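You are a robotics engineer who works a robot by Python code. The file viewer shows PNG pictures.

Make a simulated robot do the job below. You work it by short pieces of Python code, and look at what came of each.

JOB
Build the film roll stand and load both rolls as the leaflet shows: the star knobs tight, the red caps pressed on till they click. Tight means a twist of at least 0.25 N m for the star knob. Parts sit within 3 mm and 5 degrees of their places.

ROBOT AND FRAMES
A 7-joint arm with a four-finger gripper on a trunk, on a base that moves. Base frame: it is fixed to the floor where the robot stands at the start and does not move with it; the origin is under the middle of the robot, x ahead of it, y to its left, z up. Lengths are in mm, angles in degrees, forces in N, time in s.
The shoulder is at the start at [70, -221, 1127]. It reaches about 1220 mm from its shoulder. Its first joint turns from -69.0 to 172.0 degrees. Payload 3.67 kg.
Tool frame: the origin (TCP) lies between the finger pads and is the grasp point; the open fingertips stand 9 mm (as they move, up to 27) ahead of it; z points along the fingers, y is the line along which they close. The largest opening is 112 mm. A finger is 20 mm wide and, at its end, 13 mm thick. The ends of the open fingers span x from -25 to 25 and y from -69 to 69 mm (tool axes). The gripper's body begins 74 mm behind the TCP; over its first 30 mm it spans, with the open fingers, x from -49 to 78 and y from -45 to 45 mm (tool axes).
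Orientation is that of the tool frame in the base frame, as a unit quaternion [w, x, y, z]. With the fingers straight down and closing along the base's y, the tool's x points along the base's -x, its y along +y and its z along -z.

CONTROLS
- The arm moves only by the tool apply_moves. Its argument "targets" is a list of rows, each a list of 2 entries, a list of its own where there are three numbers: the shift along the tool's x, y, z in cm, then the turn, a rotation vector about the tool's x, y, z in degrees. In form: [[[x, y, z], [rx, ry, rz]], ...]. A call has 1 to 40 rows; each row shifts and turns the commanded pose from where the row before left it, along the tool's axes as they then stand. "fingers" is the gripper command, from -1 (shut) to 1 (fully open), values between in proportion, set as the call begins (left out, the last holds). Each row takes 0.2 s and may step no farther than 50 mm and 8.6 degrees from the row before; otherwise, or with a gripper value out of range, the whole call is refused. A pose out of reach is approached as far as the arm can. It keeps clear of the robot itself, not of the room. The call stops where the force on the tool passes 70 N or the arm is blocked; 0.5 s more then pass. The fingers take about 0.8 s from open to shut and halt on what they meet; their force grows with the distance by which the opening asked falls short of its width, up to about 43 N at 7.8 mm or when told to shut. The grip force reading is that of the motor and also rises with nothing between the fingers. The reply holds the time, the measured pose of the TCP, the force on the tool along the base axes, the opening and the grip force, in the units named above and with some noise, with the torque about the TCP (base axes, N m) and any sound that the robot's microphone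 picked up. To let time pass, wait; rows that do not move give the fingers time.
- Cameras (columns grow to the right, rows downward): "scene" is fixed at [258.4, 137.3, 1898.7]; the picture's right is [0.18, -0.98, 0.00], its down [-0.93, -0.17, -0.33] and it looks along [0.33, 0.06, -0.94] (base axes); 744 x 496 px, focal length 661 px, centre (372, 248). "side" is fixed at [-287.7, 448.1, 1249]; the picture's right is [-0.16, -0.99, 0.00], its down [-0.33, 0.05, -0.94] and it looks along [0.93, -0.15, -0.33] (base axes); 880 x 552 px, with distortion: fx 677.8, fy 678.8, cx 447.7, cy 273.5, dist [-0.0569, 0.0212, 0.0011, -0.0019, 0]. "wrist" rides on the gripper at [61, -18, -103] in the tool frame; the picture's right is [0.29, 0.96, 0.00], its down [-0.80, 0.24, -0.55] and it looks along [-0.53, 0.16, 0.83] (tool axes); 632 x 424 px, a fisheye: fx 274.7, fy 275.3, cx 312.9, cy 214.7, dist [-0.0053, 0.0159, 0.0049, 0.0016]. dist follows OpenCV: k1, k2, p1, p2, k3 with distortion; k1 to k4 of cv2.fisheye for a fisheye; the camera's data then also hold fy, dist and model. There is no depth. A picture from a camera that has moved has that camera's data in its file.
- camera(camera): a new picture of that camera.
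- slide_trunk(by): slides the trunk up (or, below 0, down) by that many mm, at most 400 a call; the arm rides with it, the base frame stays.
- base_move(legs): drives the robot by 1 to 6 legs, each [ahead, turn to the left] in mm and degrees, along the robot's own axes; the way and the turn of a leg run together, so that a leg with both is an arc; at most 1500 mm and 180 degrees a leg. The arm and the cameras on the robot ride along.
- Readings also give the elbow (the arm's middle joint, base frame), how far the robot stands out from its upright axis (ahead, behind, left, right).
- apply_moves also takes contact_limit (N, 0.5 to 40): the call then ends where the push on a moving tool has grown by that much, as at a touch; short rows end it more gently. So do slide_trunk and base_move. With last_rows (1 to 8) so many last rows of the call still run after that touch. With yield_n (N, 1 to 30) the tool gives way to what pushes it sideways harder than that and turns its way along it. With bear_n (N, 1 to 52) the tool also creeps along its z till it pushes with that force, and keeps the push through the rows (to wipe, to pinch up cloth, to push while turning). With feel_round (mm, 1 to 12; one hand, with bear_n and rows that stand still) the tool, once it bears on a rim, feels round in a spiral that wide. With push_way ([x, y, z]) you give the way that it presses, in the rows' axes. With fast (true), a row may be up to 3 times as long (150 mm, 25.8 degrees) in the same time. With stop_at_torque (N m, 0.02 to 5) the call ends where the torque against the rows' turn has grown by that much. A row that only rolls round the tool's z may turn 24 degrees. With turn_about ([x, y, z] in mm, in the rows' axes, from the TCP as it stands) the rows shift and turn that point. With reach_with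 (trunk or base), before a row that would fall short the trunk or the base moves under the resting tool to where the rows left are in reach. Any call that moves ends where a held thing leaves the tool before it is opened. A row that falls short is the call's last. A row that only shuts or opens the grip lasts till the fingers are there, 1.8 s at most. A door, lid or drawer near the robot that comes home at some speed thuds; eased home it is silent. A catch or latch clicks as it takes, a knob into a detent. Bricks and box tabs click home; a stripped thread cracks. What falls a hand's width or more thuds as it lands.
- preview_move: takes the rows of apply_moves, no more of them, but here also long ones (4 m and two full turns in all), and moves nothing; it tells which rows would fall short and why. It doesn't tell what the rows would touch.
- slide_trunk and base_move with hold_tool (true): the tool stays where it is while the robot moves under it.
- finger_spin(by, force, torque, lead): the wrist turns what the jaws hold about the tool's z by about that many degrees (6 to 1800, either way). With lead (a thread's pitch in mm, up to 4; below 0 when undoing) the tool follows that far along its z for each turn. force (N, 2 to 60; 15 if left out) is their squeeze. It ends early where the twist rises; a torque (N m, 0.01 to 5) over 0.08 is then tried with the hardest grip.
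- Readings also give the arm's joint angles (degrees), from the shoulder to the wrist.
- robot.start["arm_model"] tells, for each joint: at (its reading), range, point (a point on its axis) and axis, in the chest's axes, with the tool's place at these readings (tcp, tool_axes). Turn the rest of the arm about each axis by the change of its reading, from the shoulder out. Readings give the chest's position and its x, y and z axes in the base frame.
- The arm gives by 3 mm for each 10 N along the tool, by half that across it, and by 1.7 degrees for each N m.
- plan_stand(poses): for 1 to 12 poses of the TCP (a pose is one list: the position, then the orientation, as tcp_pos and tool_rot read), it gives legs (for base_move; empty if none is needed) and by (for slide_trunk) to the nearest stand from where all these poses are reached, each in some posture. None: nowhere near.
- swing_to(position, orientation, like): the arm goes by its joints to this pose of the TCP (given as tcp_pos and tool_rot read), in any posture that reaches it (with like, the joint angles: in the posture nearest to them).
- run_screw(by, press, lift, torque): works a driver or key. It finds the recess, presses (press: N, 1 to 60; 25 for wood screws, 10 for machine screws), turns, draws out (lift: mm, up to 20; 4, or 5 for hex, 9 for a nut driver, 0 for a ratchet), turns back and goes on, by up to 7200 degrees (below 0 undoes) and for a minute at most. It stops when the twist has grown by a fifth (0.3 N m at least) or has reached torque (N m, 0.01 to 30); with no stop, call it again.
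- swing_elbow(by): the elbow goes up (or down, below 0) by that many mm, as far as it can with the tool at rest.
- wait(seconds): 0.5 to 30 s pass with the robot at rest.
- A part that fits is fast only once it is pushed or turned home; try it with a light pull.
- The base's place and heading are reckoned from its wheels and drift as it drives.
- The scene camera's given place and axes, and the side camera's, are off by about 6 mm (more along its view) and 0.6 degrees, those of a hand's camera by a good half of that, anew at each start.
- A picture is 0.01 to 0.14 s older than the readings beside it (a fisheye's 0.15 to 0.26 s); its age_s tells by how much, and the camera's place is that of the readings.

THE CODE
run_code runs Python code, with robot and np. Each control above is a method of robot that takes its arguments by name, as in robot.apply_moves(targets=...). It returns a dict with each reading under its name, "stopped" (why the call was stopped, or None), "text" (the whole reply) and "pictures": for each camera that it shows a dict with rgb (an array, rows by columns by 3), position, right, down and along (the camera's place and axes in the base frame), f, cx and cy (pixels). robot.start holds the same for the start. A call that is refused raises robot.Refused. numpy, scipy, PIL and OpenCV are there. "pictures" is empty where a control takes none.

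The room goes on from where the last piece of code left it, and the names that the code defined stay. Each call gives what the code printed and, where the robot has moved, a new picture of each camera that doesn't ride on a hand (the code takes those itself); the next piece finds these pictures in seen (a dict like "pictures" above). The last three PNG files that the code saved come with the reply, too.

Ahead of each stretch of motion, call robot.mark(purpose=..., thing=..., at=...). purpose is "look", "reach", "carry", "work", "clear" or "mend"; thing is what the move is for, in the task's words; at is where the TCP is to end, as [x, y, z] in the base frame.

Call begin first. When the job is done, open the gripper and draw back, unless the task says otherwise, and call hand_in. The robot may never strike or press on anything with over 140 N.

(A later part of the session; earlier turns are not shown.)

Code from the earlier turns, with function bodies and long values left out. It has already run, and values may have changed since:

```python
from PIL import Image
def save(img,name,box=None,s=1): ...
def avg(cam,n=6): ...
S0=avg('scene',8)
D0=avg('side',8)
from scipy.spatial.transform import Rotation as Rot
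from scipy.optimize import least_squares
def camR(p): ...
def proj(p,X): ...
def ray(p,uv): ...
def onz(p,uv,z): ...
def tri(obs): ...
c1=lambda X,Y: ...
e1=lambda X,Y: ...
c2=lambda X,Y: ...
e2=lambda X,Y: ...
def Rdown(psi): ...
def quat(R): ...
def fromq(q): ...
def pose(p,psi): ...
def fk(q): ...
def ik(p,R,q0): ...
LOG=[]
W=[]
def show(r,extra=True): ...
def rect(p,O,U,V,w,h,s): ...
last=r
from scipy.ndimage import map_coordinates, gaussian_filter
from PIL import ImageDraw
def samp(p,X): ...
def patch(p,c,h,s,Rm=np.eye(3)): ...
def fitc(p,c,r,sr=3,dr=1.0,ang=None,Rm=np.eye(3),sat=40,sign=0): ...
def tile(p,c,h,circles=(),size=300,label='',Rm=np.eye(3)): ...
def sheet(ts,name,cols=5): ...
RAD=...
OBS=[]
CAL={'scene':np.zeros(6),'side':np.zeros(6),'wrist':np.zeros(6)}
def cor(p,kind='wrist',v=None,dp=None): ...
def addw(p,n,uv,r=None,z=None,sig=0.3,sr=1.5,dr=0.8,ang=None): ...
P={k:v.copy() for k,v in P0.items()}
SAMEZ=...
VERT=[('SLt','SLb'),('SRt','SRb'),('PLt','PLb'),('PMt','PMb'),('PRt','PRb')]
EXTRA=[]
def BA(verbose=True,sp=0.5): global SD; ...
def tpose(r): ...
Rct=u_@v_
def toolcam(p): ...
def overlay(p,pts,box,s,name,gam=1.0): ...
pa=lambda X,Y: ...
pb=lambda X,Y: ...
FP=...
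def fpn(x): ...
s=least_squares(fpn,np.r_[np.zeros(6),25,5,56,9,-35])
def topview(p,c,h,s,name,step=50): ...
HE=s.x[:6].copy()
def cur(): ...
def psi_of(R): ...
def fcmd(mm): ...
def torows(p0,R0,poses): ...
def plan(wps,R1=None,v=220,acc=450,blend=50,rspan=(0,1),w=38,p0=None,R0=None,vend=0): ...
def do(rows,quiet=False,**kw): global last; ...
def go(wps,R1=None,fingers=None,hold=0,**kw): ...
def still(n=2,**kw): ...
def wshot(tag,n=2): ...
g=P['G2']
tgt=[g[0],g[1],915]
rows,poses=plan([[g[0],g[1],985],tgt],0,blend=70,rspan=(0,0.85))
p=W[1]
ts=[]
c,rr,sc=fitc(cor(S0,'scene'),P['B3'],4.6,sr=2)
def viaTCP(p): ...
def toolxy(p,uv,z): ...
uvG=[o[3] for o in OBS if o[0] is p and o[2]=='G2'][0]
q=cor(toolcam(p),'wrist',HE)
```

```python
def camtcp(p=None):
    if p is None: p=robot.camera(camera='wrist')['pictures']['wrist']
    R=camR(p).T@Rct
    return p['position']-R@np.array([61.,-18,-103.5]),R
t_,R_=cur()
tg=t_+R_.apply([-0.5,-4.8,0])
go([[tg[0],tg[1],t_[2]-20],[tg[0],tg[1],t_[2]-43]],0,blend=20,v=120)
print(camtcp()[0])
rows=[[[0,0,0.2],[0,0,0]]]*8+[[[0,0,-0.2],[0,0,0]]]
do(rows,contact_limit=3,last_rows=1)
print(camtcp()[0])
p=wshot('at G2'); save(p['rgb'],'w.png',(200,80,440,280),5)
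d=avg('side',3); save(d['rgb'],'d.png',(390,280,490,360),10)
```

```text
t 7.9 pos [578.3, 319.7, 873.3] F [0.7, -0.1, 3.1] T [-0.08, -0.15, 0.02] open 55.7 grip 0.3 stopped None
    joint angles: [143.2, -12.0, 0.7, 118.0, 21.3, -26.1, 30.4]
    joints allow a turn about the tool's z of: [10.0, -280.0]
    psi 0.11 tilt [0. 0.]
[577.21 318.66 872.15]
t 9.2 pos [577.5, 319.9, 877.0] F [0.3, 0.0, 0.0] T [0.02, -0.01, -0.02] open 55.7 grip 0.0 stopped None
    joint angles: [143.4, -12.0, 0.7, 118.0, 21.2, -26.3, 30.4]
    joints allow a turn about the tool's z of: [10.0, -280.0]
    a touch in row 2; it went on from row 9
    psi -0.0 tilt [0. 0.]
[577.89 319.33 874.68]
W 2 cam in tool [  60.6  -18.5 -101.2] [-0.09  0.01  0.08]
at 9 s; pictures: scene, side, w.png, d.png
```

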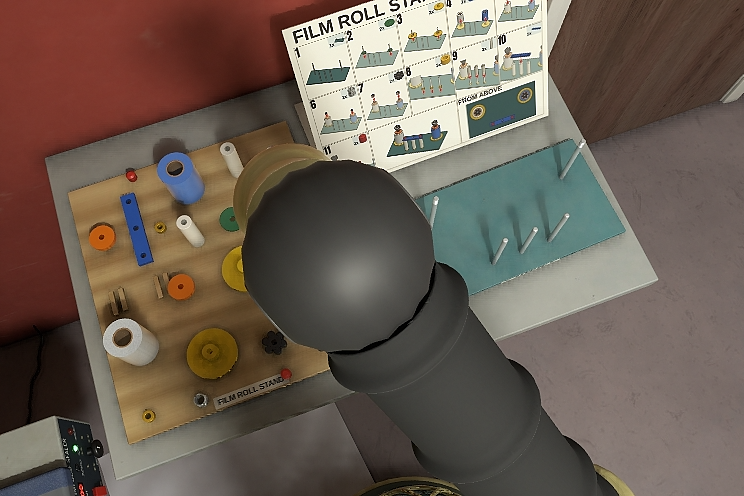

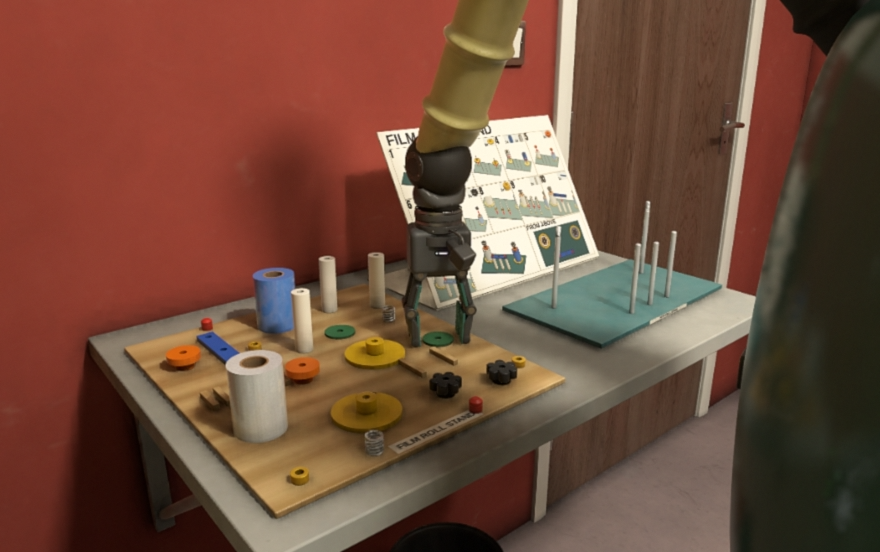

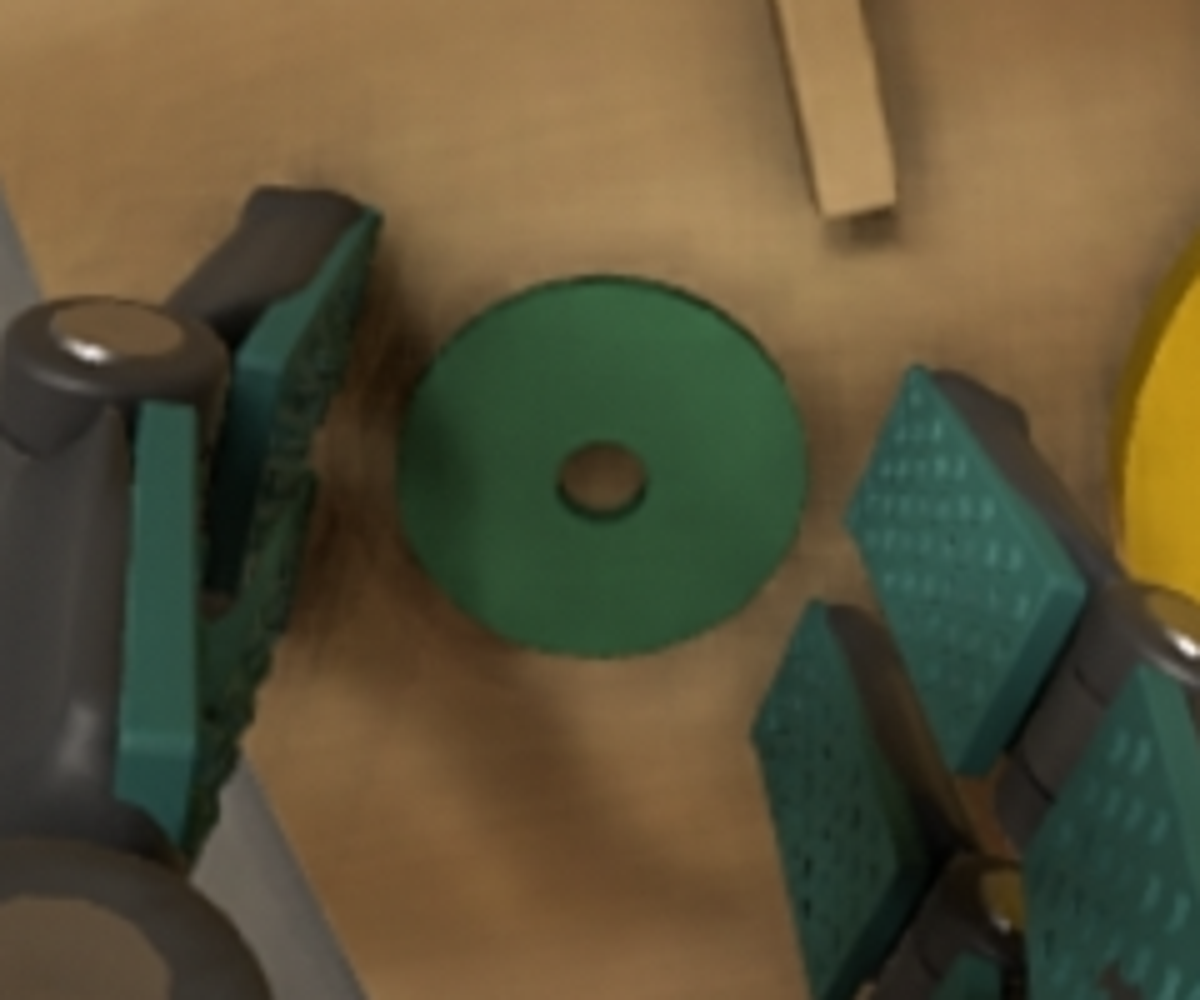

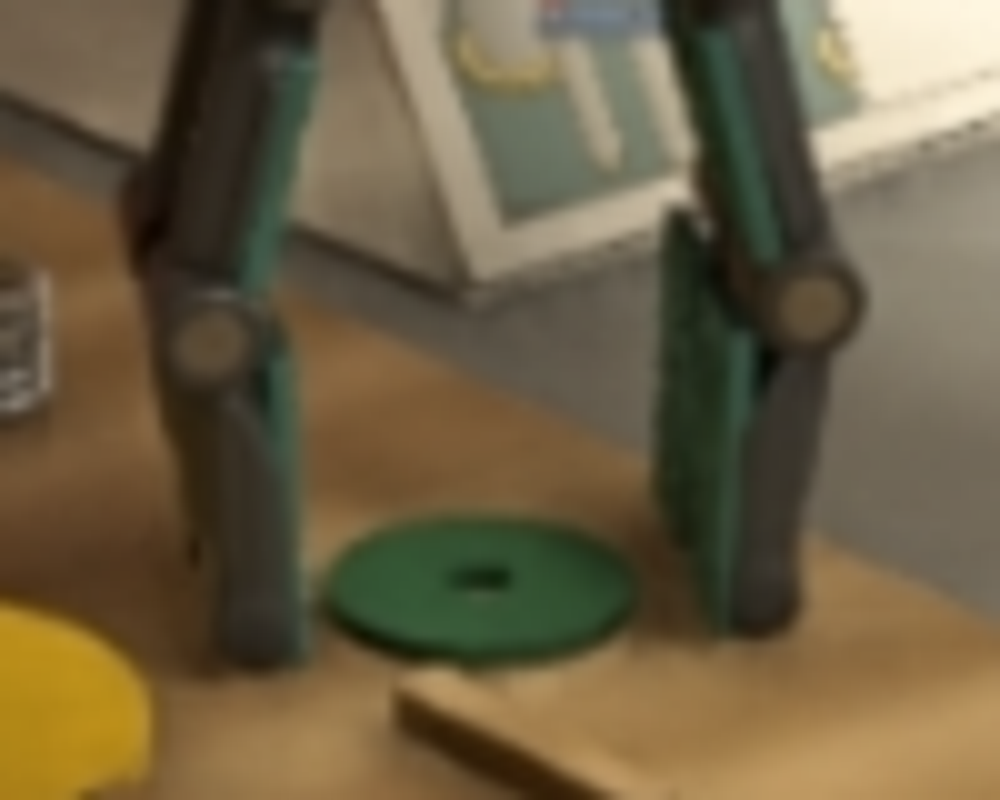

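```python
p=W[2]; ts=[]
RAD.update({'G1':4.9,'G2':4.9,'Y1':4.55,'Y2':4.55,'O1':4.5,'O2':4.5,'T1':4.55,'T2':4.55,'T3':4.55,'B1':4.4,'B2':4.4,'B3':4.4,'RB':13,'RW':13,'C1':4.3,'C2':4.3,'C3':4.3,'K1':4.1,'K2':4.1})
def autow(p,names,sr=3,sig=0.25):
    q=cor(p); return [addw(p,n,proj(q,P[n])[0],RAD[n],sr=sr,dr=0.5,sig=sig) for n in names]
OBS[:]=[o for o in OBS if not(o[0] is W[0] and o[2]=='G1')]
ts=autow(p,['G2','Y1','O2'],sr=4)
for w_ in (W[0],W[1],W[2]):
    q=cor(w_); c,rr,sc=fitc(q,P['G2'],22.5,sr=3,dr=2,ang=np.arange(-70,71,3)); c2,rr2,sc=fitc(q,P['G2'],22.5,sr=3,dr=2); print(c,rr,c2,rr2); ts.append(tile(q,c2,28,[(c2,rr2)],250))
sheet(ts,'a.png',6); save(p['rgb'],'w.png',s=2.5)
BA(sp=0.7)
for n in ['G2','G1','Y1','SLt','SRt','wFR','bBL','O1']: print(n,P[n],SD[n])
t_,R_=camtcp(p)
pts=np.array([t_+R_@[x,y,24] for x in(25,-25) for y in(-27.85,27.85)]+[P['G2']])
overlay(cor(d,'side'),pts,(390,280,490,360),10,'d.png',0.7)
```

```text
[575.38 319.15 844.73] 23.80433296590731 [577.28 318.89 844.73] 22.51450018371301
[577.4  320.43 844.73] 22.070896281924526 [577.   320.27 844.73] 22.321827788556607
[578.15 321.71 844.73] 22.375 [577.49 321.45 844.73] 22.8125
cost 33.9 {'scene': array([2.9 , 3.84, 6.98, 0.24, 0.69, 0.21]), 'side': array([-0.95,  0.89,  5.46, -0.21, -0.08,  0.09]), 'wrist': array([-2.83,  1.49,  0.06, -0.14,  0.04, -0.25])} sd wrist [1.41 1.96 2.56 0.12 0.15 0.21]
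scene  rms 0.17  []
side  rms 0.2  []
wrist after turn rms 0.4 [0.15 0.28 0.4 ] []
wrist over G2 rms 0.12 [-0.24  0.32  0.54] []
wrist at G2 rms 0.07 [ 0.08 -0.65 -1.22] []
G2 [577.89 320.09 846.08] [1.35 1.28 3.25]
G1 [623.62 455.74 846.25] [1.51 1.64 3.26]
Y1 [542.39 410.73 864.41] [1.51 1.53 3.19]
SLt [666.39 122.16 974.75] [1.48 1.51 3.03]
SRt [802.34 -86.98 974.77] [2.35 2.61 3.04]
wFR [444.73 178.5  840.95] [1.88 1.62 3.26]
bBL [686.68 199.91 841.45] [1.44 1.35 3.27]
O1 [546.65 656.88 863.76] [2.1  2.62 3.2 ]
at 9 s; pictures: a.png, w.png, d.png
```

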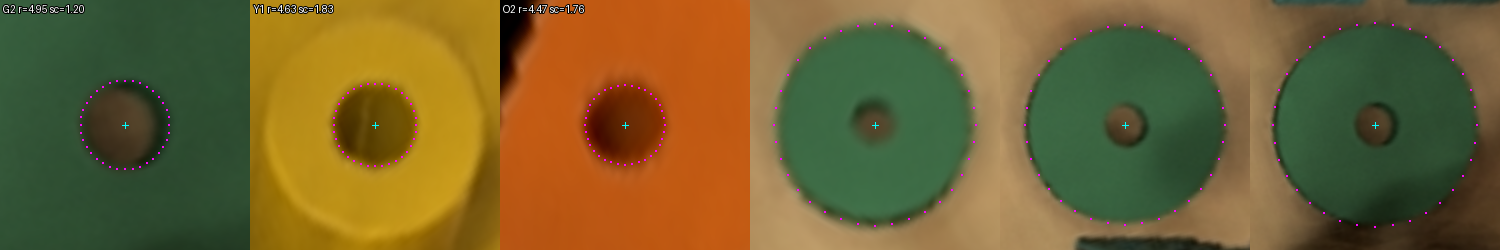

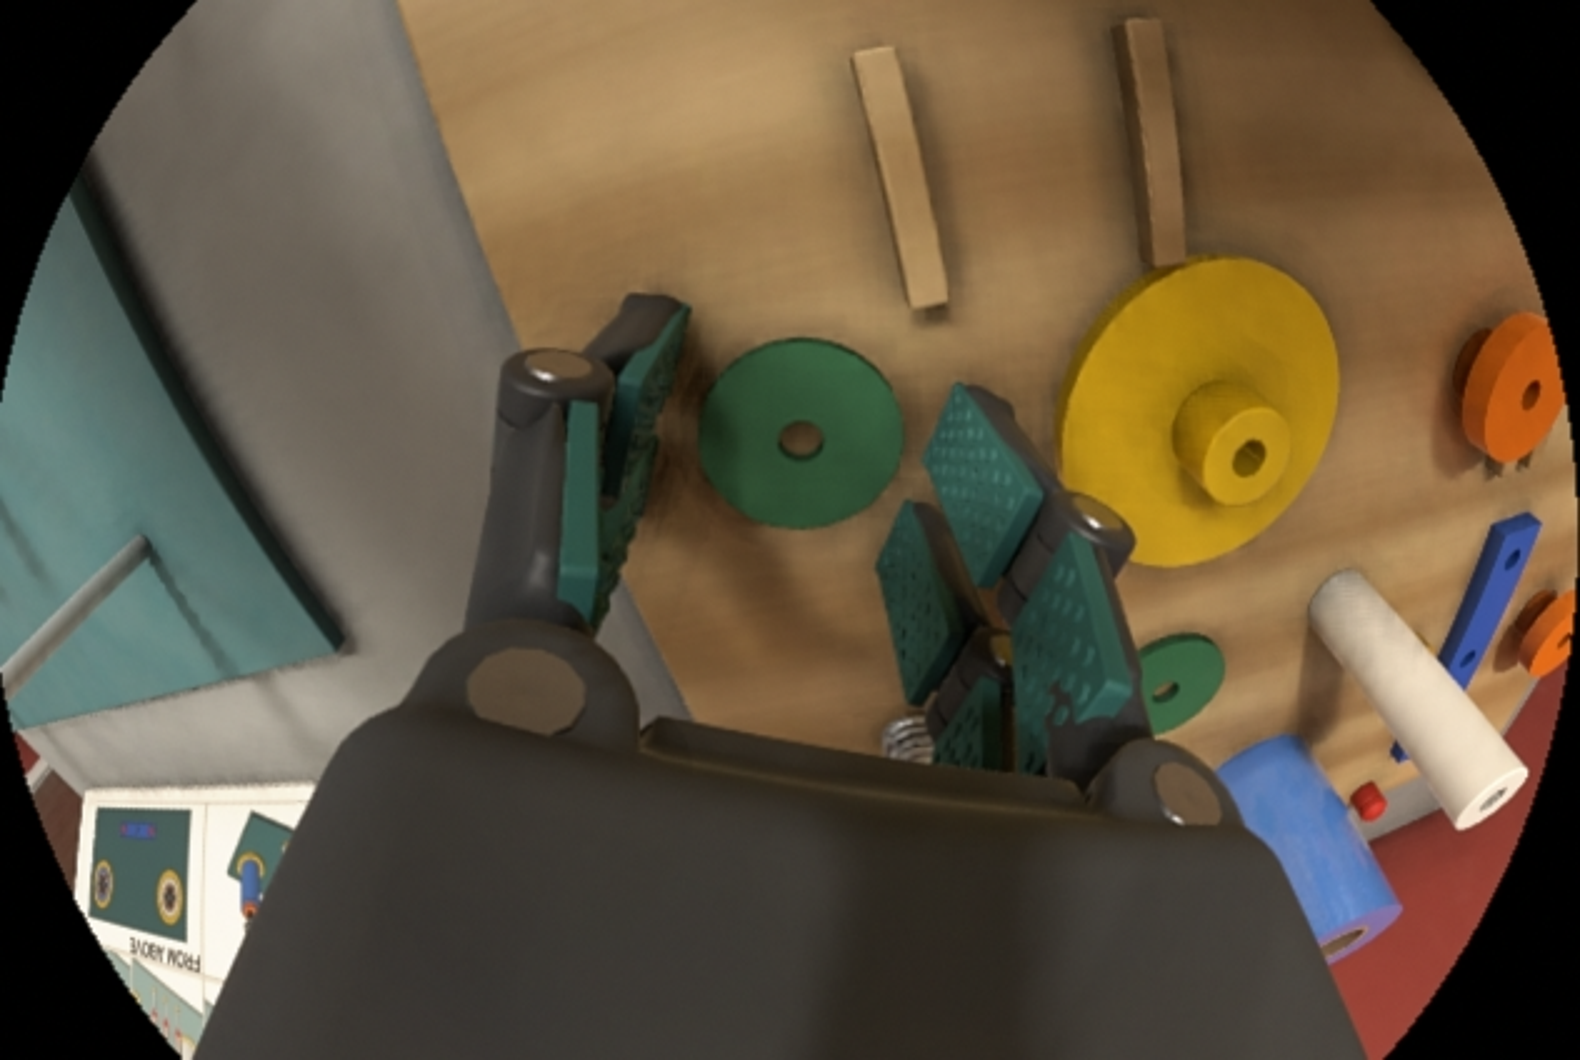

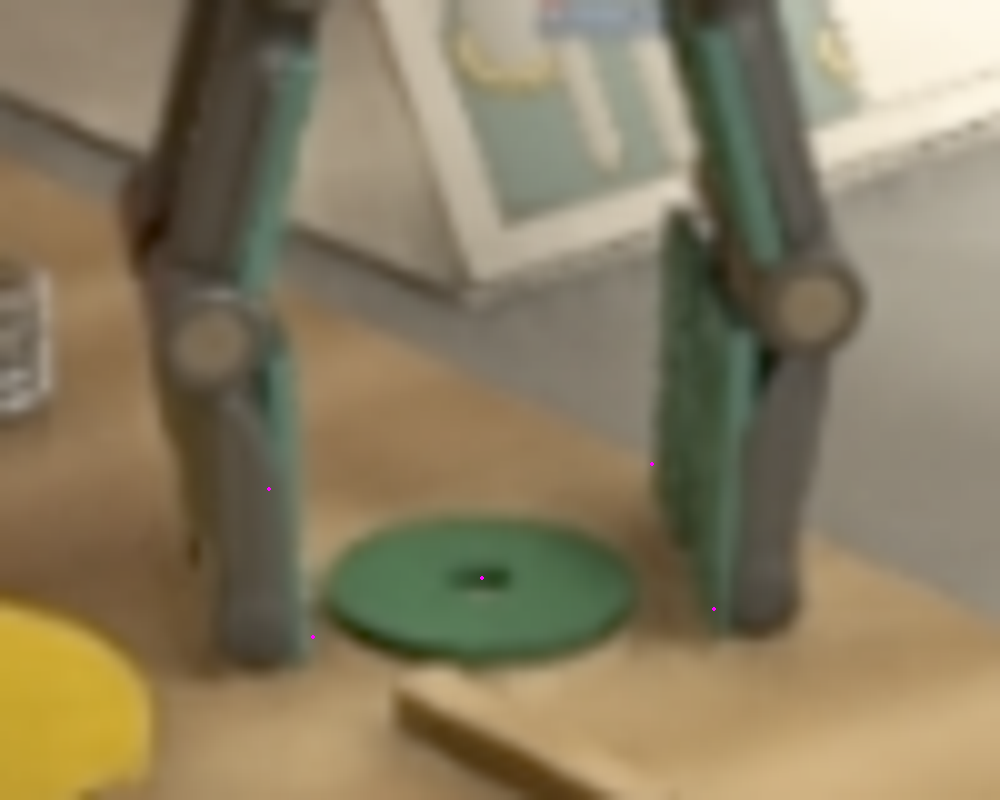

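```python
do([[[0,0,0.15],[0,0,0]]]+[[[0,0,0],[0,0,0]]]*3,fingers=fcmd(38))
print(camtcp()[0])
p=wshot('G2 gripped'); save(p['rgb'],'w.png',(200,80,440,280),5)
d=avg('side',3); save(d['rgb'],'d.png',(390,280,490,360),10)
```

```text
t 10.1 pos [577.1, 318.1, 874.6] F [-1.9, -0.5, 4.5] T [-0.03, -0.03, -0.05] open 40.5 grip 7.9 stopped None
    mean force: [-1.59, -0.27, 3.79]
    joint angles: [143.4, -12.0, 0.7, 118.1, 21.3, -26.2, 30.4]
    joints allow a turn about the tool's z of: [10.0, -280.0]
    psi -0.0 tilt [0. 0.]
[577.93 318.45 873.68]
W 3 cam in tool [  60.2  -17.4 -102.6] [-0.17  0.03  0.06]
at 10 s; pictures: scene, side, w.png, d.png
```

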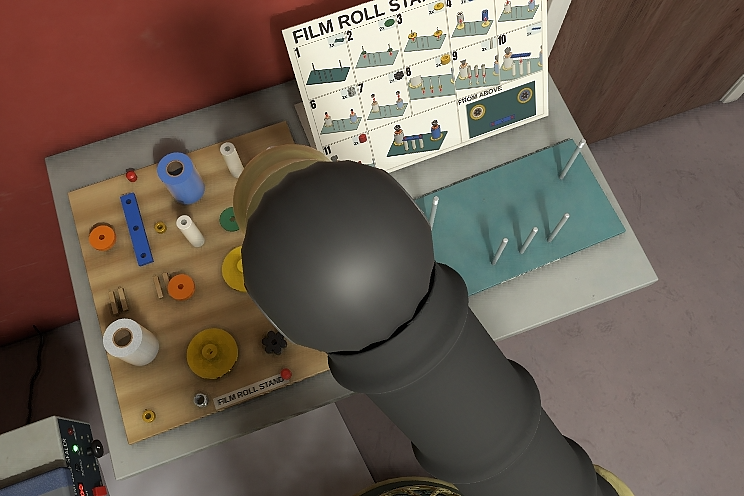

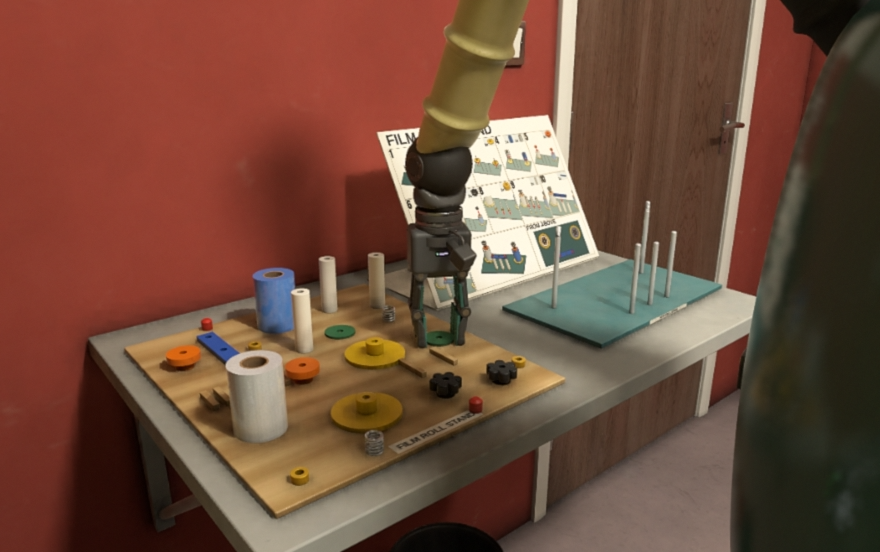

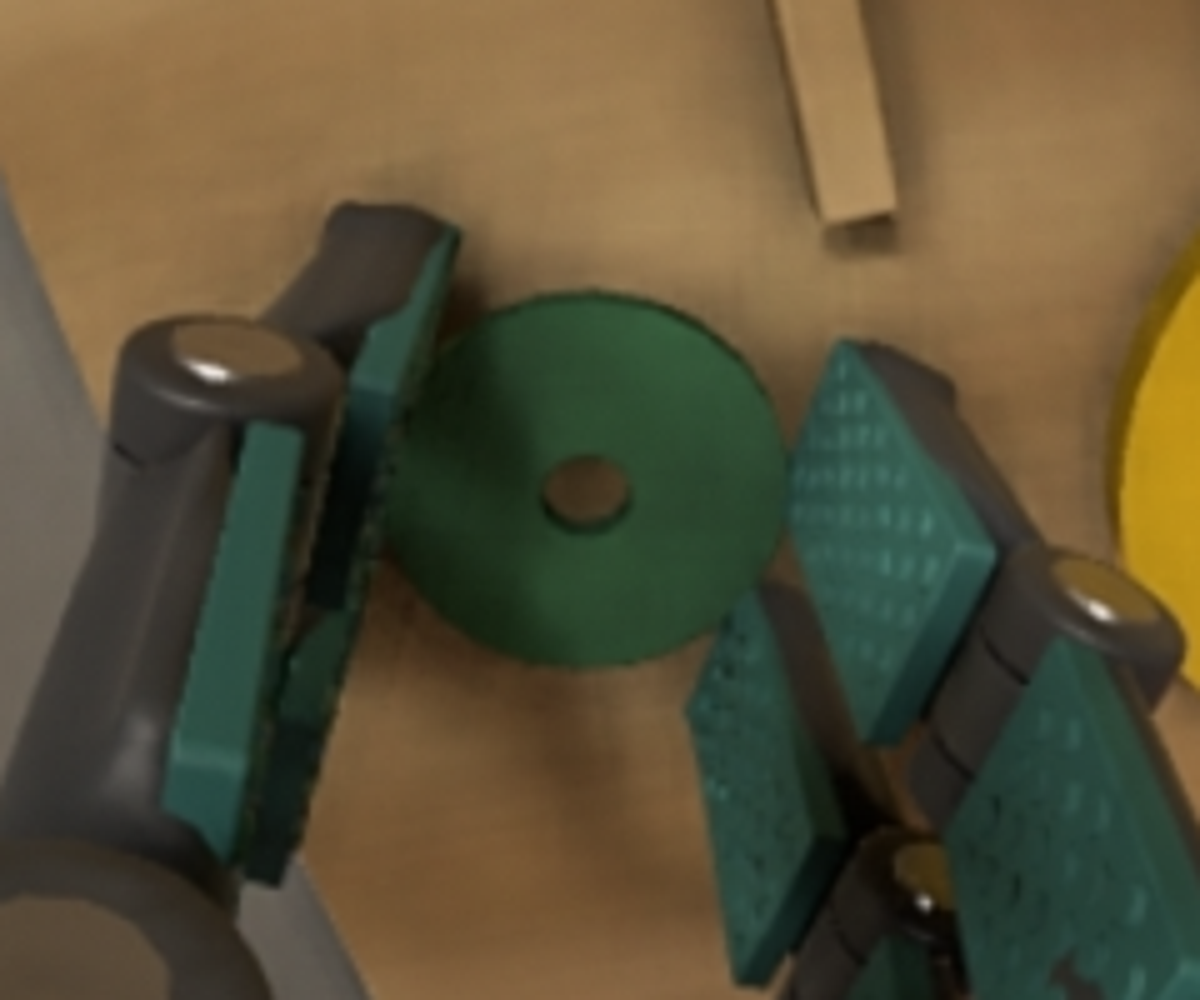

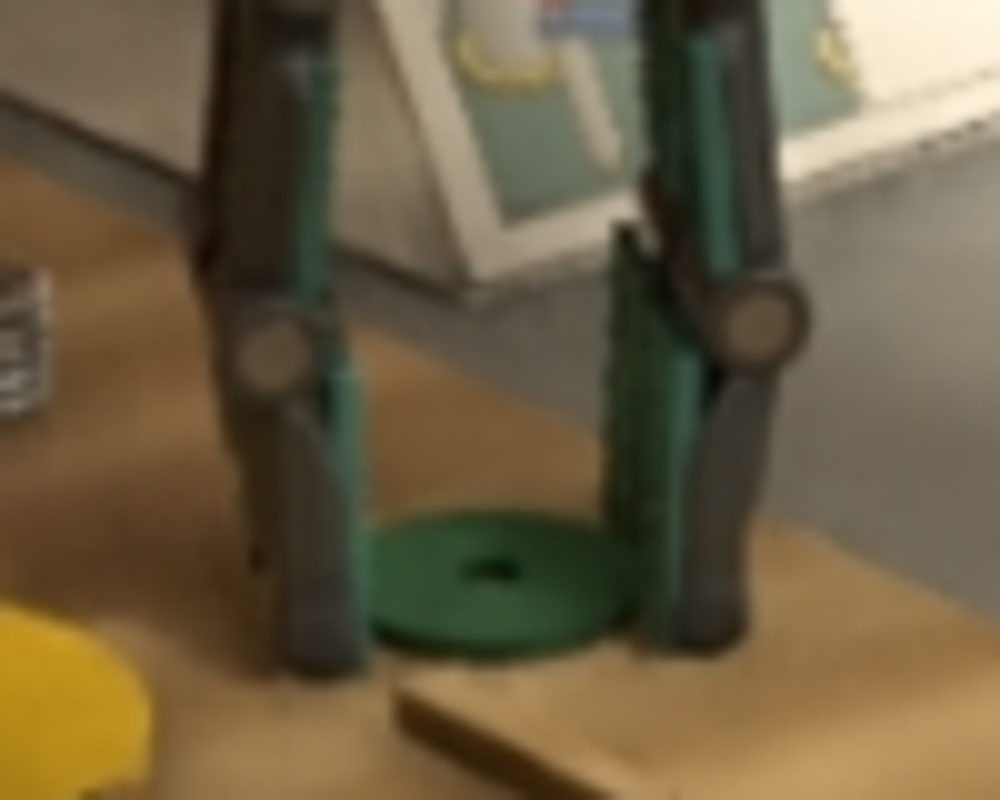

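```python
def cur():
    t_=np.array(last['tcp_pos'],float); R_=fromq(last['tool_rot'])
    key=(last['time'],tuple(last['tcp_pos']))
    if _c.get('key')!=key:
        t2,R2=camtcp(); R2=Rot.from_matrix(R2); _c['key']=key
        _c['v']=((t_+t2)/2,R_*Rot.from_rotvec((R_.inv()*R2).as_rotvec()/2))
    return _c['v']
_c={}
robot.mark(purpose='carry',thing='green washer',at=[666,122,1072])
t_,R_=cur()
go([[t_[0],t_[1],1010],[650,160,1080],[666.4,122.2,1072]],0,fingers=34.5,blend=[90,30],acc=350)
p=wshot('over SL'); save(p['rgb'],'w.png',s=2.5)
```

```text
t 12.7 pos [665.8, 121.9, 1069.5] F [0.8, 0.7, 0.5] T [0.0, 0.03, 0.01] open 40.5 grip 23.2 stopped None
    joint angles: [164.1, -0.8, -17.0, 122.0, 7.9, -43.3, 19.9]
    joints allow a turn about the tool's z of: [60.0, -260.0]
    psi -0.02 tilt [-0.06 -0.03]
W 4 cam in tool [  61.91  -17.2  -103.48] [-0.07  0.11 -0.04]
at 13 s; pictures: scene, side, w.png
```

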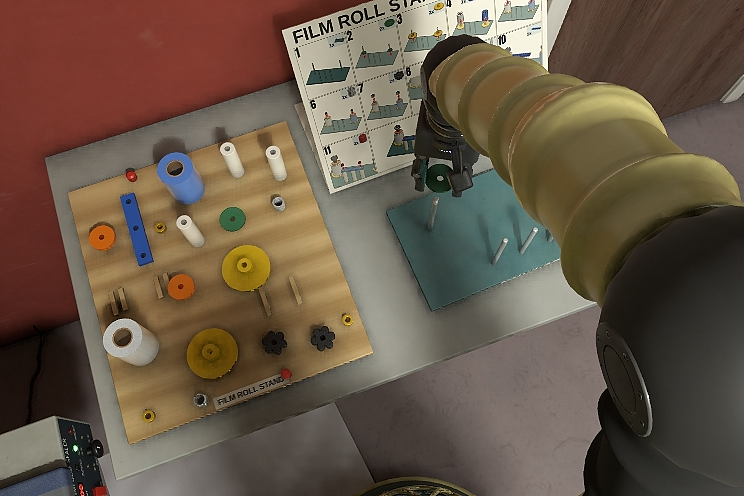

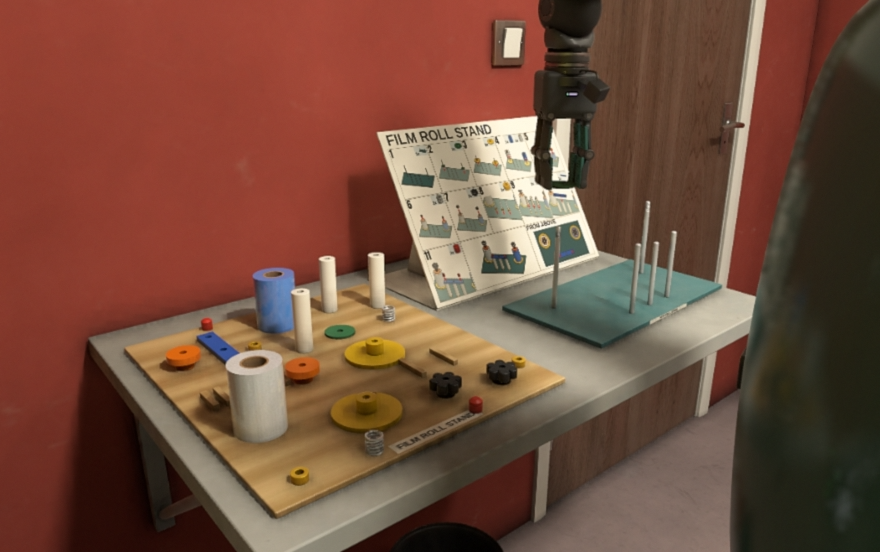

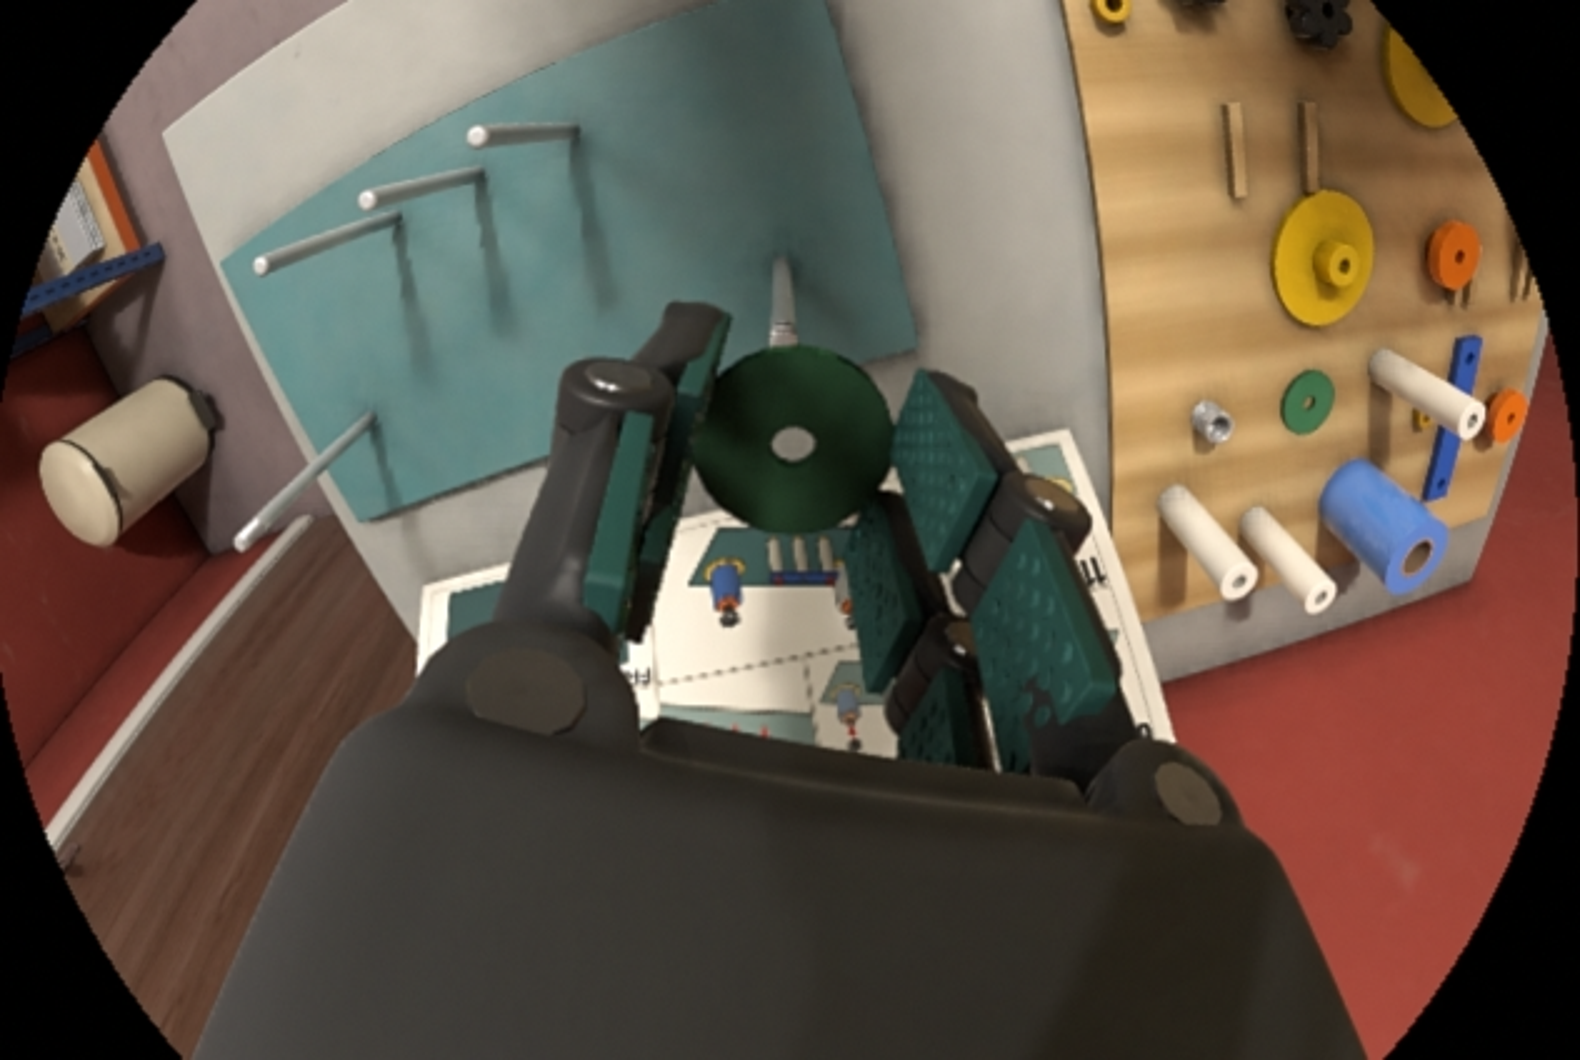

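```python
NOM=np.array([61.,-18,-103.5])
def reading(p):
    t1,R1=tpose(p['state']); t2,R2=camtcp(p)
    R=R1@Rot.from_rotvec(Rot.from_matrix(R1.T@R2).as_rotvec()/2).as_matrix()
    return (t1+t2)/2,R
def toolpose(p,dp=None):
    if '_rd' not in p: p['_rd']=reading(p)
    t,R=p['_rd']; dp=DP6.get(id(p),np.zeros(6)) if dp is None else dp
    return t+dp[:3],Rot.from_rotvec(np.radians(dp[3:])).as_matrix()@R
def cor(p,kind='wrist',v=None,dp=None):
    v=CAL['wrist' if kind=='tool' else kind] if v is None else v
    q=dict(p); Rv=Rot.from_rotvec(np.radians(v[3:6])).as_matrix()
    if kind in('wrist','tool'):
        t,R=toolpose(p,dp) if kind=='wrist' else (np.zeros(3),np.eye(3))
        q['position']=t+R@(NOM+v[:3]@Rct); R2=Rv@Rct@R.T
    else:
        R=camR(p); q['position']=p['position']+v[:3]@R; R2=Rv@R
    q['right'],q['down'],q['along']=R2; return q
DP6={}; LOBS=[]; TOUCH=[]; FING=np.array([24.62,5.21,56.01,9.09,-36.49])
def rodobs(p,n,zs,kind='wrist',r=4.0,sr=2.5,sig=0.3,add=True):
    q=cor(p,kind); c=P[n]; out=[]; ims=[]
    LOBS[:]=[o for o in LOBS if not(add and o[0] is p and o[2]==n)]
    v=c[:2]-q['position'][:2]; v=v/np.linalg.norm(v); nn=np.array([-v[1],v[0],0])
    ss=np.arange(-10,10.01,0.05)
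    for z in zs:
        X=np.array([c[0],c[1],z])+ss[None,:,None]*nn+np.linspace(-6,6,13)[:,None,None]*np.array([0,0,1.])
        I=samp(q,X); pr=np.sqrt(np.clip(I.mean(0),0,255)+4)*16; g=np.linalg.norm(gaussian_filter(pr,(3,0),order=(1,0)),axis=1)*20; g=np.log1p(g/15)
        cs=np.arange(-sr,sr,0.02); best=None
        for rr in (r-0.2,r-0.1,r,r+0.1,r+0.2):
            sc=np.interp(cs-rr,ss,g)+np.interp(cs+rr,ss,g); k=np.argmax(sc)
            if best is None or sc[k]>best[0]: best=(sc[k],cs[k],rr)
        uv=proj(q,np.array([c[0],c[1],z])+best[1]*nn)[0]; out.append((round(z),round(best[1],2),round(best[2],1)))
        if add: LOBS.append((p,kind,n,uv,sig))
        im=Image.fromarray(np.clip(I,0,255).astype(np.uint8)).resize((250,250//len(zs))); d=ImageDraw.Draw(im)
        for e in(-1,1): x=(best[1]+e*best[2]+10)/20*250; d.line([x,0,x,20],fill=(255,0,255))
        ims.append(im)
    T=Image.new('RGB',(250,250))
    for i,im in enumerate(ims): T.paste(im,(0,i*im.height))
    ImageDraw.Draw(T).text((3,235),n,fill=(255,255,255)); print(n,out); return T
def BA(verbose=True,sp=0.6,only=None):
    global SD,FING
    names=sorted({o[2] for o in OBS}); ix={n:i for i,n in enumerate(names)}
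    pics=[]
    for o in OBS+LOBS:
        if not any(o[0] is q[0] for q in pics): pics.append((o[0],o[1]))
    grp=[[o for o in OBS if o[0] is p] for p,k in pics]; lg=[[o for o in LOBS if o[0] is p] for p,k in pics]
    wi=[i for i,(p,k) in enumerate(pics) if k=='wrist']; ks=['scene','side','wrist']; N=len(names); o0=23; o1=o0+3*N
    x0=np.r_[np.concatenate([CAL[k] for k in ks]),FING,np.concatenate([P[n] for n in names]),np.concatenate([DP6.get(id(pics[i][0]),np.zeros(6)) for i in wi])]
    mk=lambda g:(np.array([ix[o[2]] for o in g],int),np.array([o[3] for o in g]).reshape(-1,2),np.array([o[4] for o in g]))
    pre=[mk(g) for g in grp]; lpre=[mk(g) for g in lg]
    idc=lambda p:{**{k:v for k,v in p.items() if k in('f','fy','cx','cy','dist','model')},'position':np.zeros(3),'right':[1,0,0],'down':[0,1,0],'along':[0,0,1]}
    lray=[ray(idc(p),l[1]) if len(l[0]) else None for (p,k),l in zip(pics,lpre)]
    fuv=np.array([uv for _,uv in FP])
    def picres(i,x):
        p,k=pics[i]; j=ks.index(k); X=x[o0:o1].reshape(-1,3)
        dp=x[o1+6*wi.index(i):o1+6*wi.index(i)+6] if k=='wrist' else None
        q=cor(p,k,x[6*j:6*j+6],dp); out=[]
        out.append(((proj(q,X[pre[i][0]])-pre[i][1])/pre[i][2][:,None]).ravel())
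        if lray[i] is not None:
            d=lray[i]@np.array([q['right'],q['down'],q['along']]); h=np.hypot(d[:,0],d[:,1]); v=X[lpre[i][0],:2]-q['position'][:2]
            out.append((d[:,0]*v[:,1]-d[:,1]*v[:,0])/np.linalg.norm(v,axis=1)*q['f']/lpre[i][2])
        if k=='wrist':
            out.append(dp/np.array([sp,sp,sp,.08,.08,.08]))
            for pp,n,dz,sg in TOUCH:
                if pp is p: out.append([(toolpose(p,dp)[0][2]-dz-X[ix[n],2])/sg])
        return np.concatenate(out)
    def rest(x):
        X=x[o0:o1].reshape(-1,3); xo,xi,hy,zt,zr=x[18:23]
        Xf=np.array([[a*(xi if b else xo),c*hy,zr if d else zt] for (a,b,c,d),uv in FP])
        out=[(proj(cor(W[0],'tool',x[12:18]),Xf)-fuv).ravel()/0.7,[(xo-25)/0.4,(xi-5)/0.4,(hy-56)/0.3,(zt-9)/0.5]]
        out+=[x[0:3]/[7,7,10],x[3:6]/0.7,x[6:9]/[7,7,10],x[9:12]/0.7,x[12:15]/[2.5,2.5,3.5],x[15:18]/0.35]
        for g in SAMEZ:
            z=np.array([X[ix[n],2] for n in g if n in ix]); out.append((z-z.mean())/0.3)
        for a,b in VERT: out.append((X[ix[a],:2]-X[ix[b],:2])/0.15)
        for e in EXTRA: out.append(np.atleast_1d(e(lambda n:X[ix[n]])))
        return np.concatenate(out)
    blocks=[]
    for i,(p,k) in enumerate(pics):
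        j=ks.index(k); cols=list(range(6*j,6*j+6))+[o0+3*a+b for a in sorted(set(pre[i][0])|set(lpre[i][0])|{ix[t[1]] for t in TOUCH if t[0] is p}) for b in range(3)]
        if k=='wrist': cols+=list(range(o1+6*wi.index(i),o1+6*wi.index(i)+6))
        blocks.append((lambda x,i=i:picres(i,x),cols))
    blocks.append((rest,list(range(o1))))
    f=lambda x:np.concatenate([b(x) for b,c in blocks])
    def jac(x):
        Js=[]
        for b,cols in blocks:
            r0=b(x); J=np.zeros((len(r0),len(x)))
            for c in cols:
                y=x.copy(); y[c]+=1e-4; J[:,c]=(b(y)-r0)/1e-4
            Js.append(J)
        return np.vstack(Js)
    x=x0.copy()
    for it in range(3):
        J=jac(x); r0=f(x); dx=np.zeros(len(x))
        for k in range(8):
            w=1/np.sqrt(1+((r0+J@dx)/1.5)**2) if k else np.ones(len(r0)); H=J.T@(J*w[:,None]); dx=-np.linalg.solve(H,J.T@(w*r0))
        x=x+dx
        if np.abs(dx).max()<0.02: break
    for j,k in enumerate(ks): CAL[k]=x[6*j:6*j+6].copy()
    FING=x[18:23].copy()
    for n in names: P[n]=x[o0+3*ix[n]:o0+3+3*ix[n]].copy()
    for a,i in enumerate(wi): DP6[id(pics[i][0])]=x[o1+6*a:o1+6*a+6].copy()
    C=np.sqrt(np.diag(np.linalg.inv(H))); SD={n:C[o0+3*ix[n]:o0+3+3*ix[n]] for n in names}
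    print('chi2/n',round(float((f(x)**2).mean()),2),'wrist',CAL['wrist'],'sd',C[12:18],'cam in tool',NOM+CAL['wrist'][:3]@Rct)
    if verbose:
        for i,((p,k),g,l) in enumerate(zip(pics,grp,lg)):
            if only and i<len(pics)-only: continue
            e=picres(i,x); e1=e[:2*len(g)].reshape(-1,2); e2=e[2*len(g):2*len(g)+len(l)]
            print(k,p.get('tag',''),DP6.get(id(p),''),[(o[2],np.round(v*o[4],1).tolist()) for o,v in zip(g,e1) if np.abs(v).max()>2.5],[(o[2],round(float(v*o[4]),1)) for o,v in zip(l,e2) if abs(v)>2.5])
CAL['wrist']=HE.copy()
TOUCH.append((W[2],'G2',24+2.7-3,0.7))
BA()
for n in ['G2','G1','Y1','SLt','SRt','wFR','bBL','O1']: print(n,P[n],SD[n])
p=W[4]; q=cor(p)
for n in ['PLt','PMt','PRt','SRt','SLt']: RAD[n]=3.4
ts=autow(p,['Y1','O2','G1','T1','T2','T3','RB','B3','O1','PLt','PMt','PRt'],sr=3)
for n in ['SLt','SRt','PLt','PMt','PRt']: ts.append(rodobs(p,n,np.linspace(P['SLb'][2]+20,P[n][2]-(32 if n[0]=='S' else 15),4),sr=3.5))
sheet(ts,'a.png',6)
```

```text
chi2/n 0.36 wrist [-2.1   1.48 -3.45 -0.17  0.2  -0.49] sd [0.29 0.38 0.67 0.12 0.11 0.09] cam in tool [  61.04  -20.21 -107.2 ]
scene   [] []
side   [] []
wrist after turn [-0.26  1.16  0.62  0.01 -0.02 -0.  ] [] []
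wrist over G2 [-0.03  0.1   0.32  0.01  0.02  0.  ] [] []
wrist at G2 [ 0.29 -1.77 -1.72 -0.01 -0.    0.01] [] []
G2 [575.75 319.04 849.97] [0.49 0.5  0.85]
G1 [622.14 454.27 850.13] [0.76 0.94 0.92]
Y1 [540.83 409.69 868.24] [0.52 0.77 0.93]
SLt [663.32 121.02 978.17] [0.79 0.79 0.87]
SRt [798.04 -88.41 978.16] [1.5  1.66 0.91]
wFR [442.29 178.29 844.77] [0.81 0.74 0.99]
bBL [683.88 198.6  845.08] [0.92 0.69 1.03]
O1 [546.23 655.45 867.73] [0.89 1.67 0.96]
SLt [(867, np.float64(-1.6), 4.1), (894, np.float64(-1.6), 3.8), (920, np.float64(-1.24), 4.1), (946, np.float64(-1.4), 4.0)]
SRt [(867, np.float64(-0.94), 4.0), (894, np.float64(-0.9), 4.1), (920, np.float64(-0.84), 3.8), (946, np.float64(-0.4), 4.2)]
PLt [(867, np.float64(-0.8), 3.9), (892, np.float64(-0.54), 4.1), (917, np.float64(0.64), 3.8), (942, np.float64(-0.34), 4.0)]
PMt [(867, np.float64(-0.36), 4.1), (890, np.float64(-0.36), 4.0), (912, np.float64(-0.06), 3.9), (935, np.float64(3.48), 4.2)]
PRt [(867, np.float64(-0.6), 4.0), (892, np.float64(-0.56), 4.0), (917, np.float64(-0.34), 4.0), (942, np.float64(-0.3), 4.0)]
at 13 s; pictures: a.png
```

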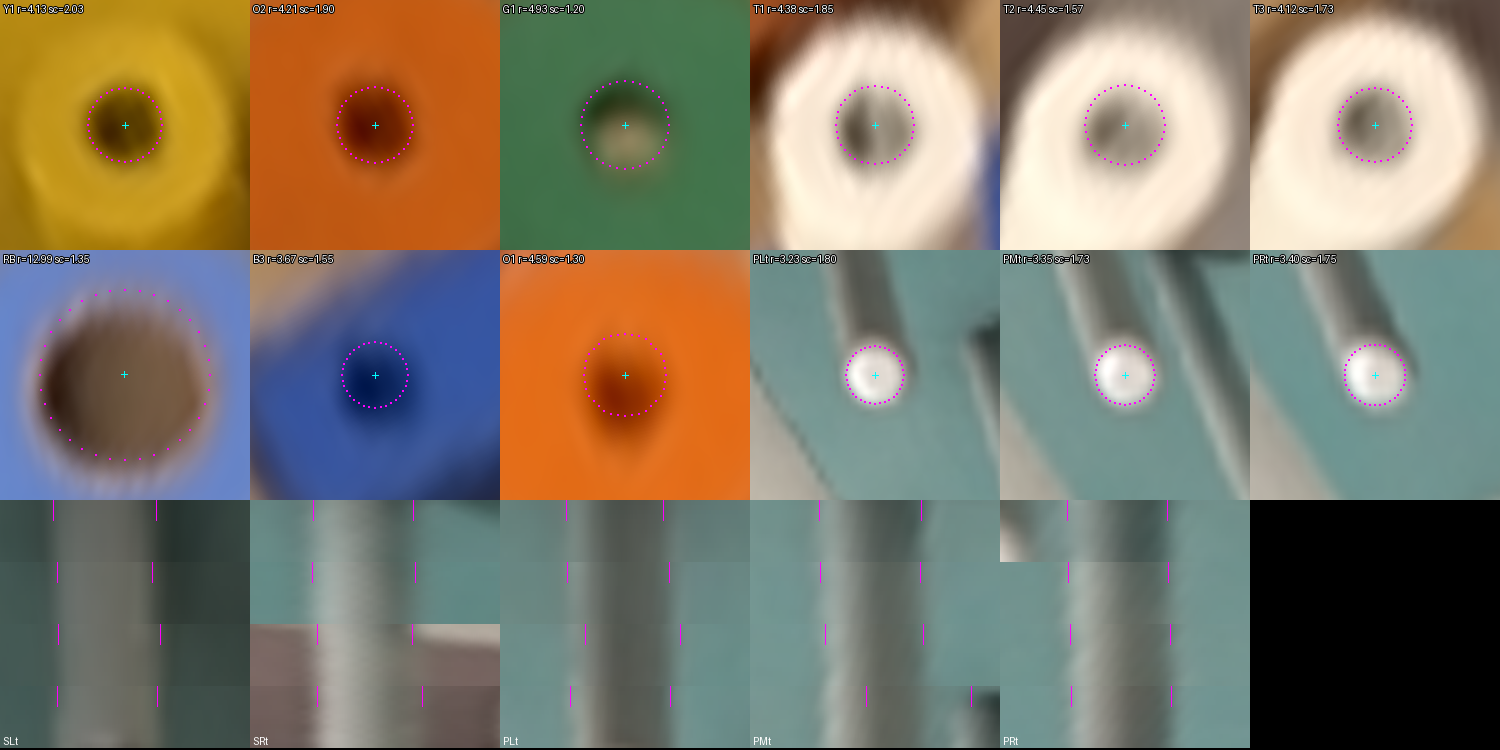

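```python
def drop(p,names): OBS[:]=[o for o in OBS if not(o[0] is p and o[2] in names)]
p=W[4]; drop(p,['RB','B3','O1','G1'])
LOBS[:]=[o for i,o in enumerate(LOBS) if i not in(10,15)]
for n,uv in [('bFR',(222,262)),('bBR',(360,520)),('bBL',(917,349)),('SRt',(241,543)),('SLb',(781,262)),('SRb',(369,417)),('PLb',(573,131)),('PMb',(479,175)),('PRb',(396,217))]: addw(p,n,np.array(uv)/2.5-0.5,sig=0.8)
BA(False)
ts=[]; zb=P['SLb'][2]
ts.append(rodobs(W[0],'SLt',np.linspace(zb+20,zb+105,4))); ts.append(rodobs(W[1],'SLt',np.linspace(zb+15,zb+90,4))); ts.append(rodobs(W[2],'SLt',np.linspace(zb+15,zb+55,3)))
for n in ['SLt','SRt','PLt','PMt','PRt']: ts.append(rodobs(S0,n,np.linspace(zb+20,P[n][2]-(32 if n[0]=='S' else 20),3),'scene',sig=0.25,sr=1.5))
for n in ['SLt','SRt','PLt','PMt','PRt']: ts.append(rodobs(D0,n,np.linspace(zb+20,P[n][2]-(32 if n[0]=='S' else 20),3),'side',sig=0.25,sr=1.5))
BA()
for n in ['SLt','SRt','PLt','PMt','PRt','SLb']: print(n,P[n],SD[n])
# held washer in the tool frame
q=cor(p,'tool'); Rt=np.diag([1,-1,-1.])
for z in (21,22,23,24):
    c,rr,sc=fitc(q,[0,0,z],22.5,sr=2,dr=1.5,Rm=Rt,ang=np.r_[np.arange(130,231,3)]); c2,r2,sc=fitc(q,[0,0,z],22.5,sr=2,dr=1.5,Rm=Rt); c3,r3,sc=fitc(q,[0,0,z],4.9,sr=2,dr=0.2,Rm=Rt,ang=np.arange(-90,91,4)); print(z,c,rr,c2,r2,c3,r3)
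ts.append(tile(q,c2,28,[(c2,r2),(c3,r3)],250,Rm=Rt))
sheet(ts,'a.png',6)
t_,R_=toolpose(p); print('rod tip in tool',R_.T@(P['SLt']-t_),'base',R_.T@(P['SLb']-t_),'tilt',np.degrees(R_[:2,2]))
```

```text
chi2/n 0.39 wrist [-2.35  1.42 -3.49 -0.15  0.1  -0.5 ] sd [0.26 0.34 0.63 0.09 0.09 0.08] cam in tool [  61.04  -20.47 -107.19]
SLt [(867, np.float64(-0.24), 3.9), (895, np.float64(-0.2), 3.9), (924, np.float64(-0.24), 3.9), (952, np.float64(-0.24), 3.9)]
SLt [(862, np.float64(-0.3), 4.0), (887, np.float64(-0.24), 3.9), (912, np.float64(-0.4), 3.8), (937, np.float64(0.04), 4.2)]
SLt [(862, np.float64(-0.4), 4.0), (882, np.float64(-0.4), 3.9), (902, np.float64(-0.4), 3.8)]
SLt [(867, np.float64(-0.3), 3.8), (906, np.float64(-0.6), 3.8), (946, np.float64(-0.84), 3.8)]
SRt [(867, np.float64(0.1), 4.2), (906, np.float64(-0.14), 4.0), (946, np.float64(-0.4), 4.2)]
PLt [(867, np.float64(0.46), 4.2), (902, np.float64(0.2), 4.0), (937, np.float64(0.1), 4.2)]
PMt [(867, np.float64(0.44), 3.8), (898, np.float64(0.1), 4.2), (930, np.float64(0.04), 4.1)]
PRt [(867, np.float64(0.6), 4.2), (902, np.float64(0.16), 4.0), (937, np.float64(0.0), 4.0)]
SLt [(867, np.float64(0.1), 4.2), (906, np.float64(-0.5), 3.8), (946, np.float64(-0.26), 4.2)]
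SRt [(867, np.float64(0.04), 4.2), (906, np.float64(-0.74), 3.8), (946, np.float64(-0.1), 4.2)]
PLt [(867, np.float64(-0.1), 3.8), (902, np.float64(0.1), 3.8), (937, np.float64(0.3), 4.1)]
PMt [(867, np.float64(0.14), 3.8), (898, np.float64(0.1), 3.8), (930, np.float64(0.0), 4.2)]
PRt [(867, np.float64(0.0), 4.1), (902, np.float64(0.1), 4.2), (937, np.float64(-0.14), 4.2)]
chi2/n 0.38 wrist [-2.34  1.33 -3.42 -0.12  0.1  -0.49] sd [0.25 0.33 0.63 0.08 0.09 0.08] cam in tool [  61.08  -20.47 -107.08]
scene   [] []
side   [] []
wrist after turn [-0.16  0.7   0.43 -0.01 -0.05 -0.04] [] []
wrist over G2 [ 0.04 -0.04  0.   -0.05  0.01 -0.03] [] []
wrist at G2 [ 0.52 -1.83 -2.35 -0.01 -0.    0.02] [] []
wrist over SL [-0.35  0.31  0.53  0.16  0.02  0.08] [] []
SLt [663.35 120.49 977.93] [0.57 0.48 0.8 ]
SRt [799.2  -89.36 977.85] [1.07 1.04 0.84]
PLt [623.5    7.25 957.19] [0.64 0.7  0.83]
PMt [651.69 -36.19 949.82] [0.72 0.82 0.88]
PRt [680.18 -80.2  956.98] [0.8  0.94 0.83]
SLb [663.37 120.53 846.99] [0.58 0.5  0.93]
21 [ 1.17 -0.19 21.  ] 20.6328125 [ 2.25 -0.7  21.  ] 21.4140625 [ 2.16 -0.59 21.  ] 4.4578125
22 [ 0.81 -0.07 22.  ] 20.875 [ 1.77 -0.53 22.  ] 21.5859375 [ 1.7  -0.44 22.  ] 4.5046875
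23 [ 0.19  0.14 23.  ] 20.890625 [ 1.34 -0.39 23.  ] 21.734375 [ 1.24 -0.28 23.  ] 4.528125
24 [-0.11  0.25 24.  ] 21.21875 [ 0.88 -0.22 24.  ] 21.90625 [ 0.8  -0.12 24.  ] 4.5515625
rod tip in tool [ 1.63 -2.25 92.14] base [  1.43  -2.5  223.07] tilt [-0.08  0.13]
at 13 s; pictures: a.png
```

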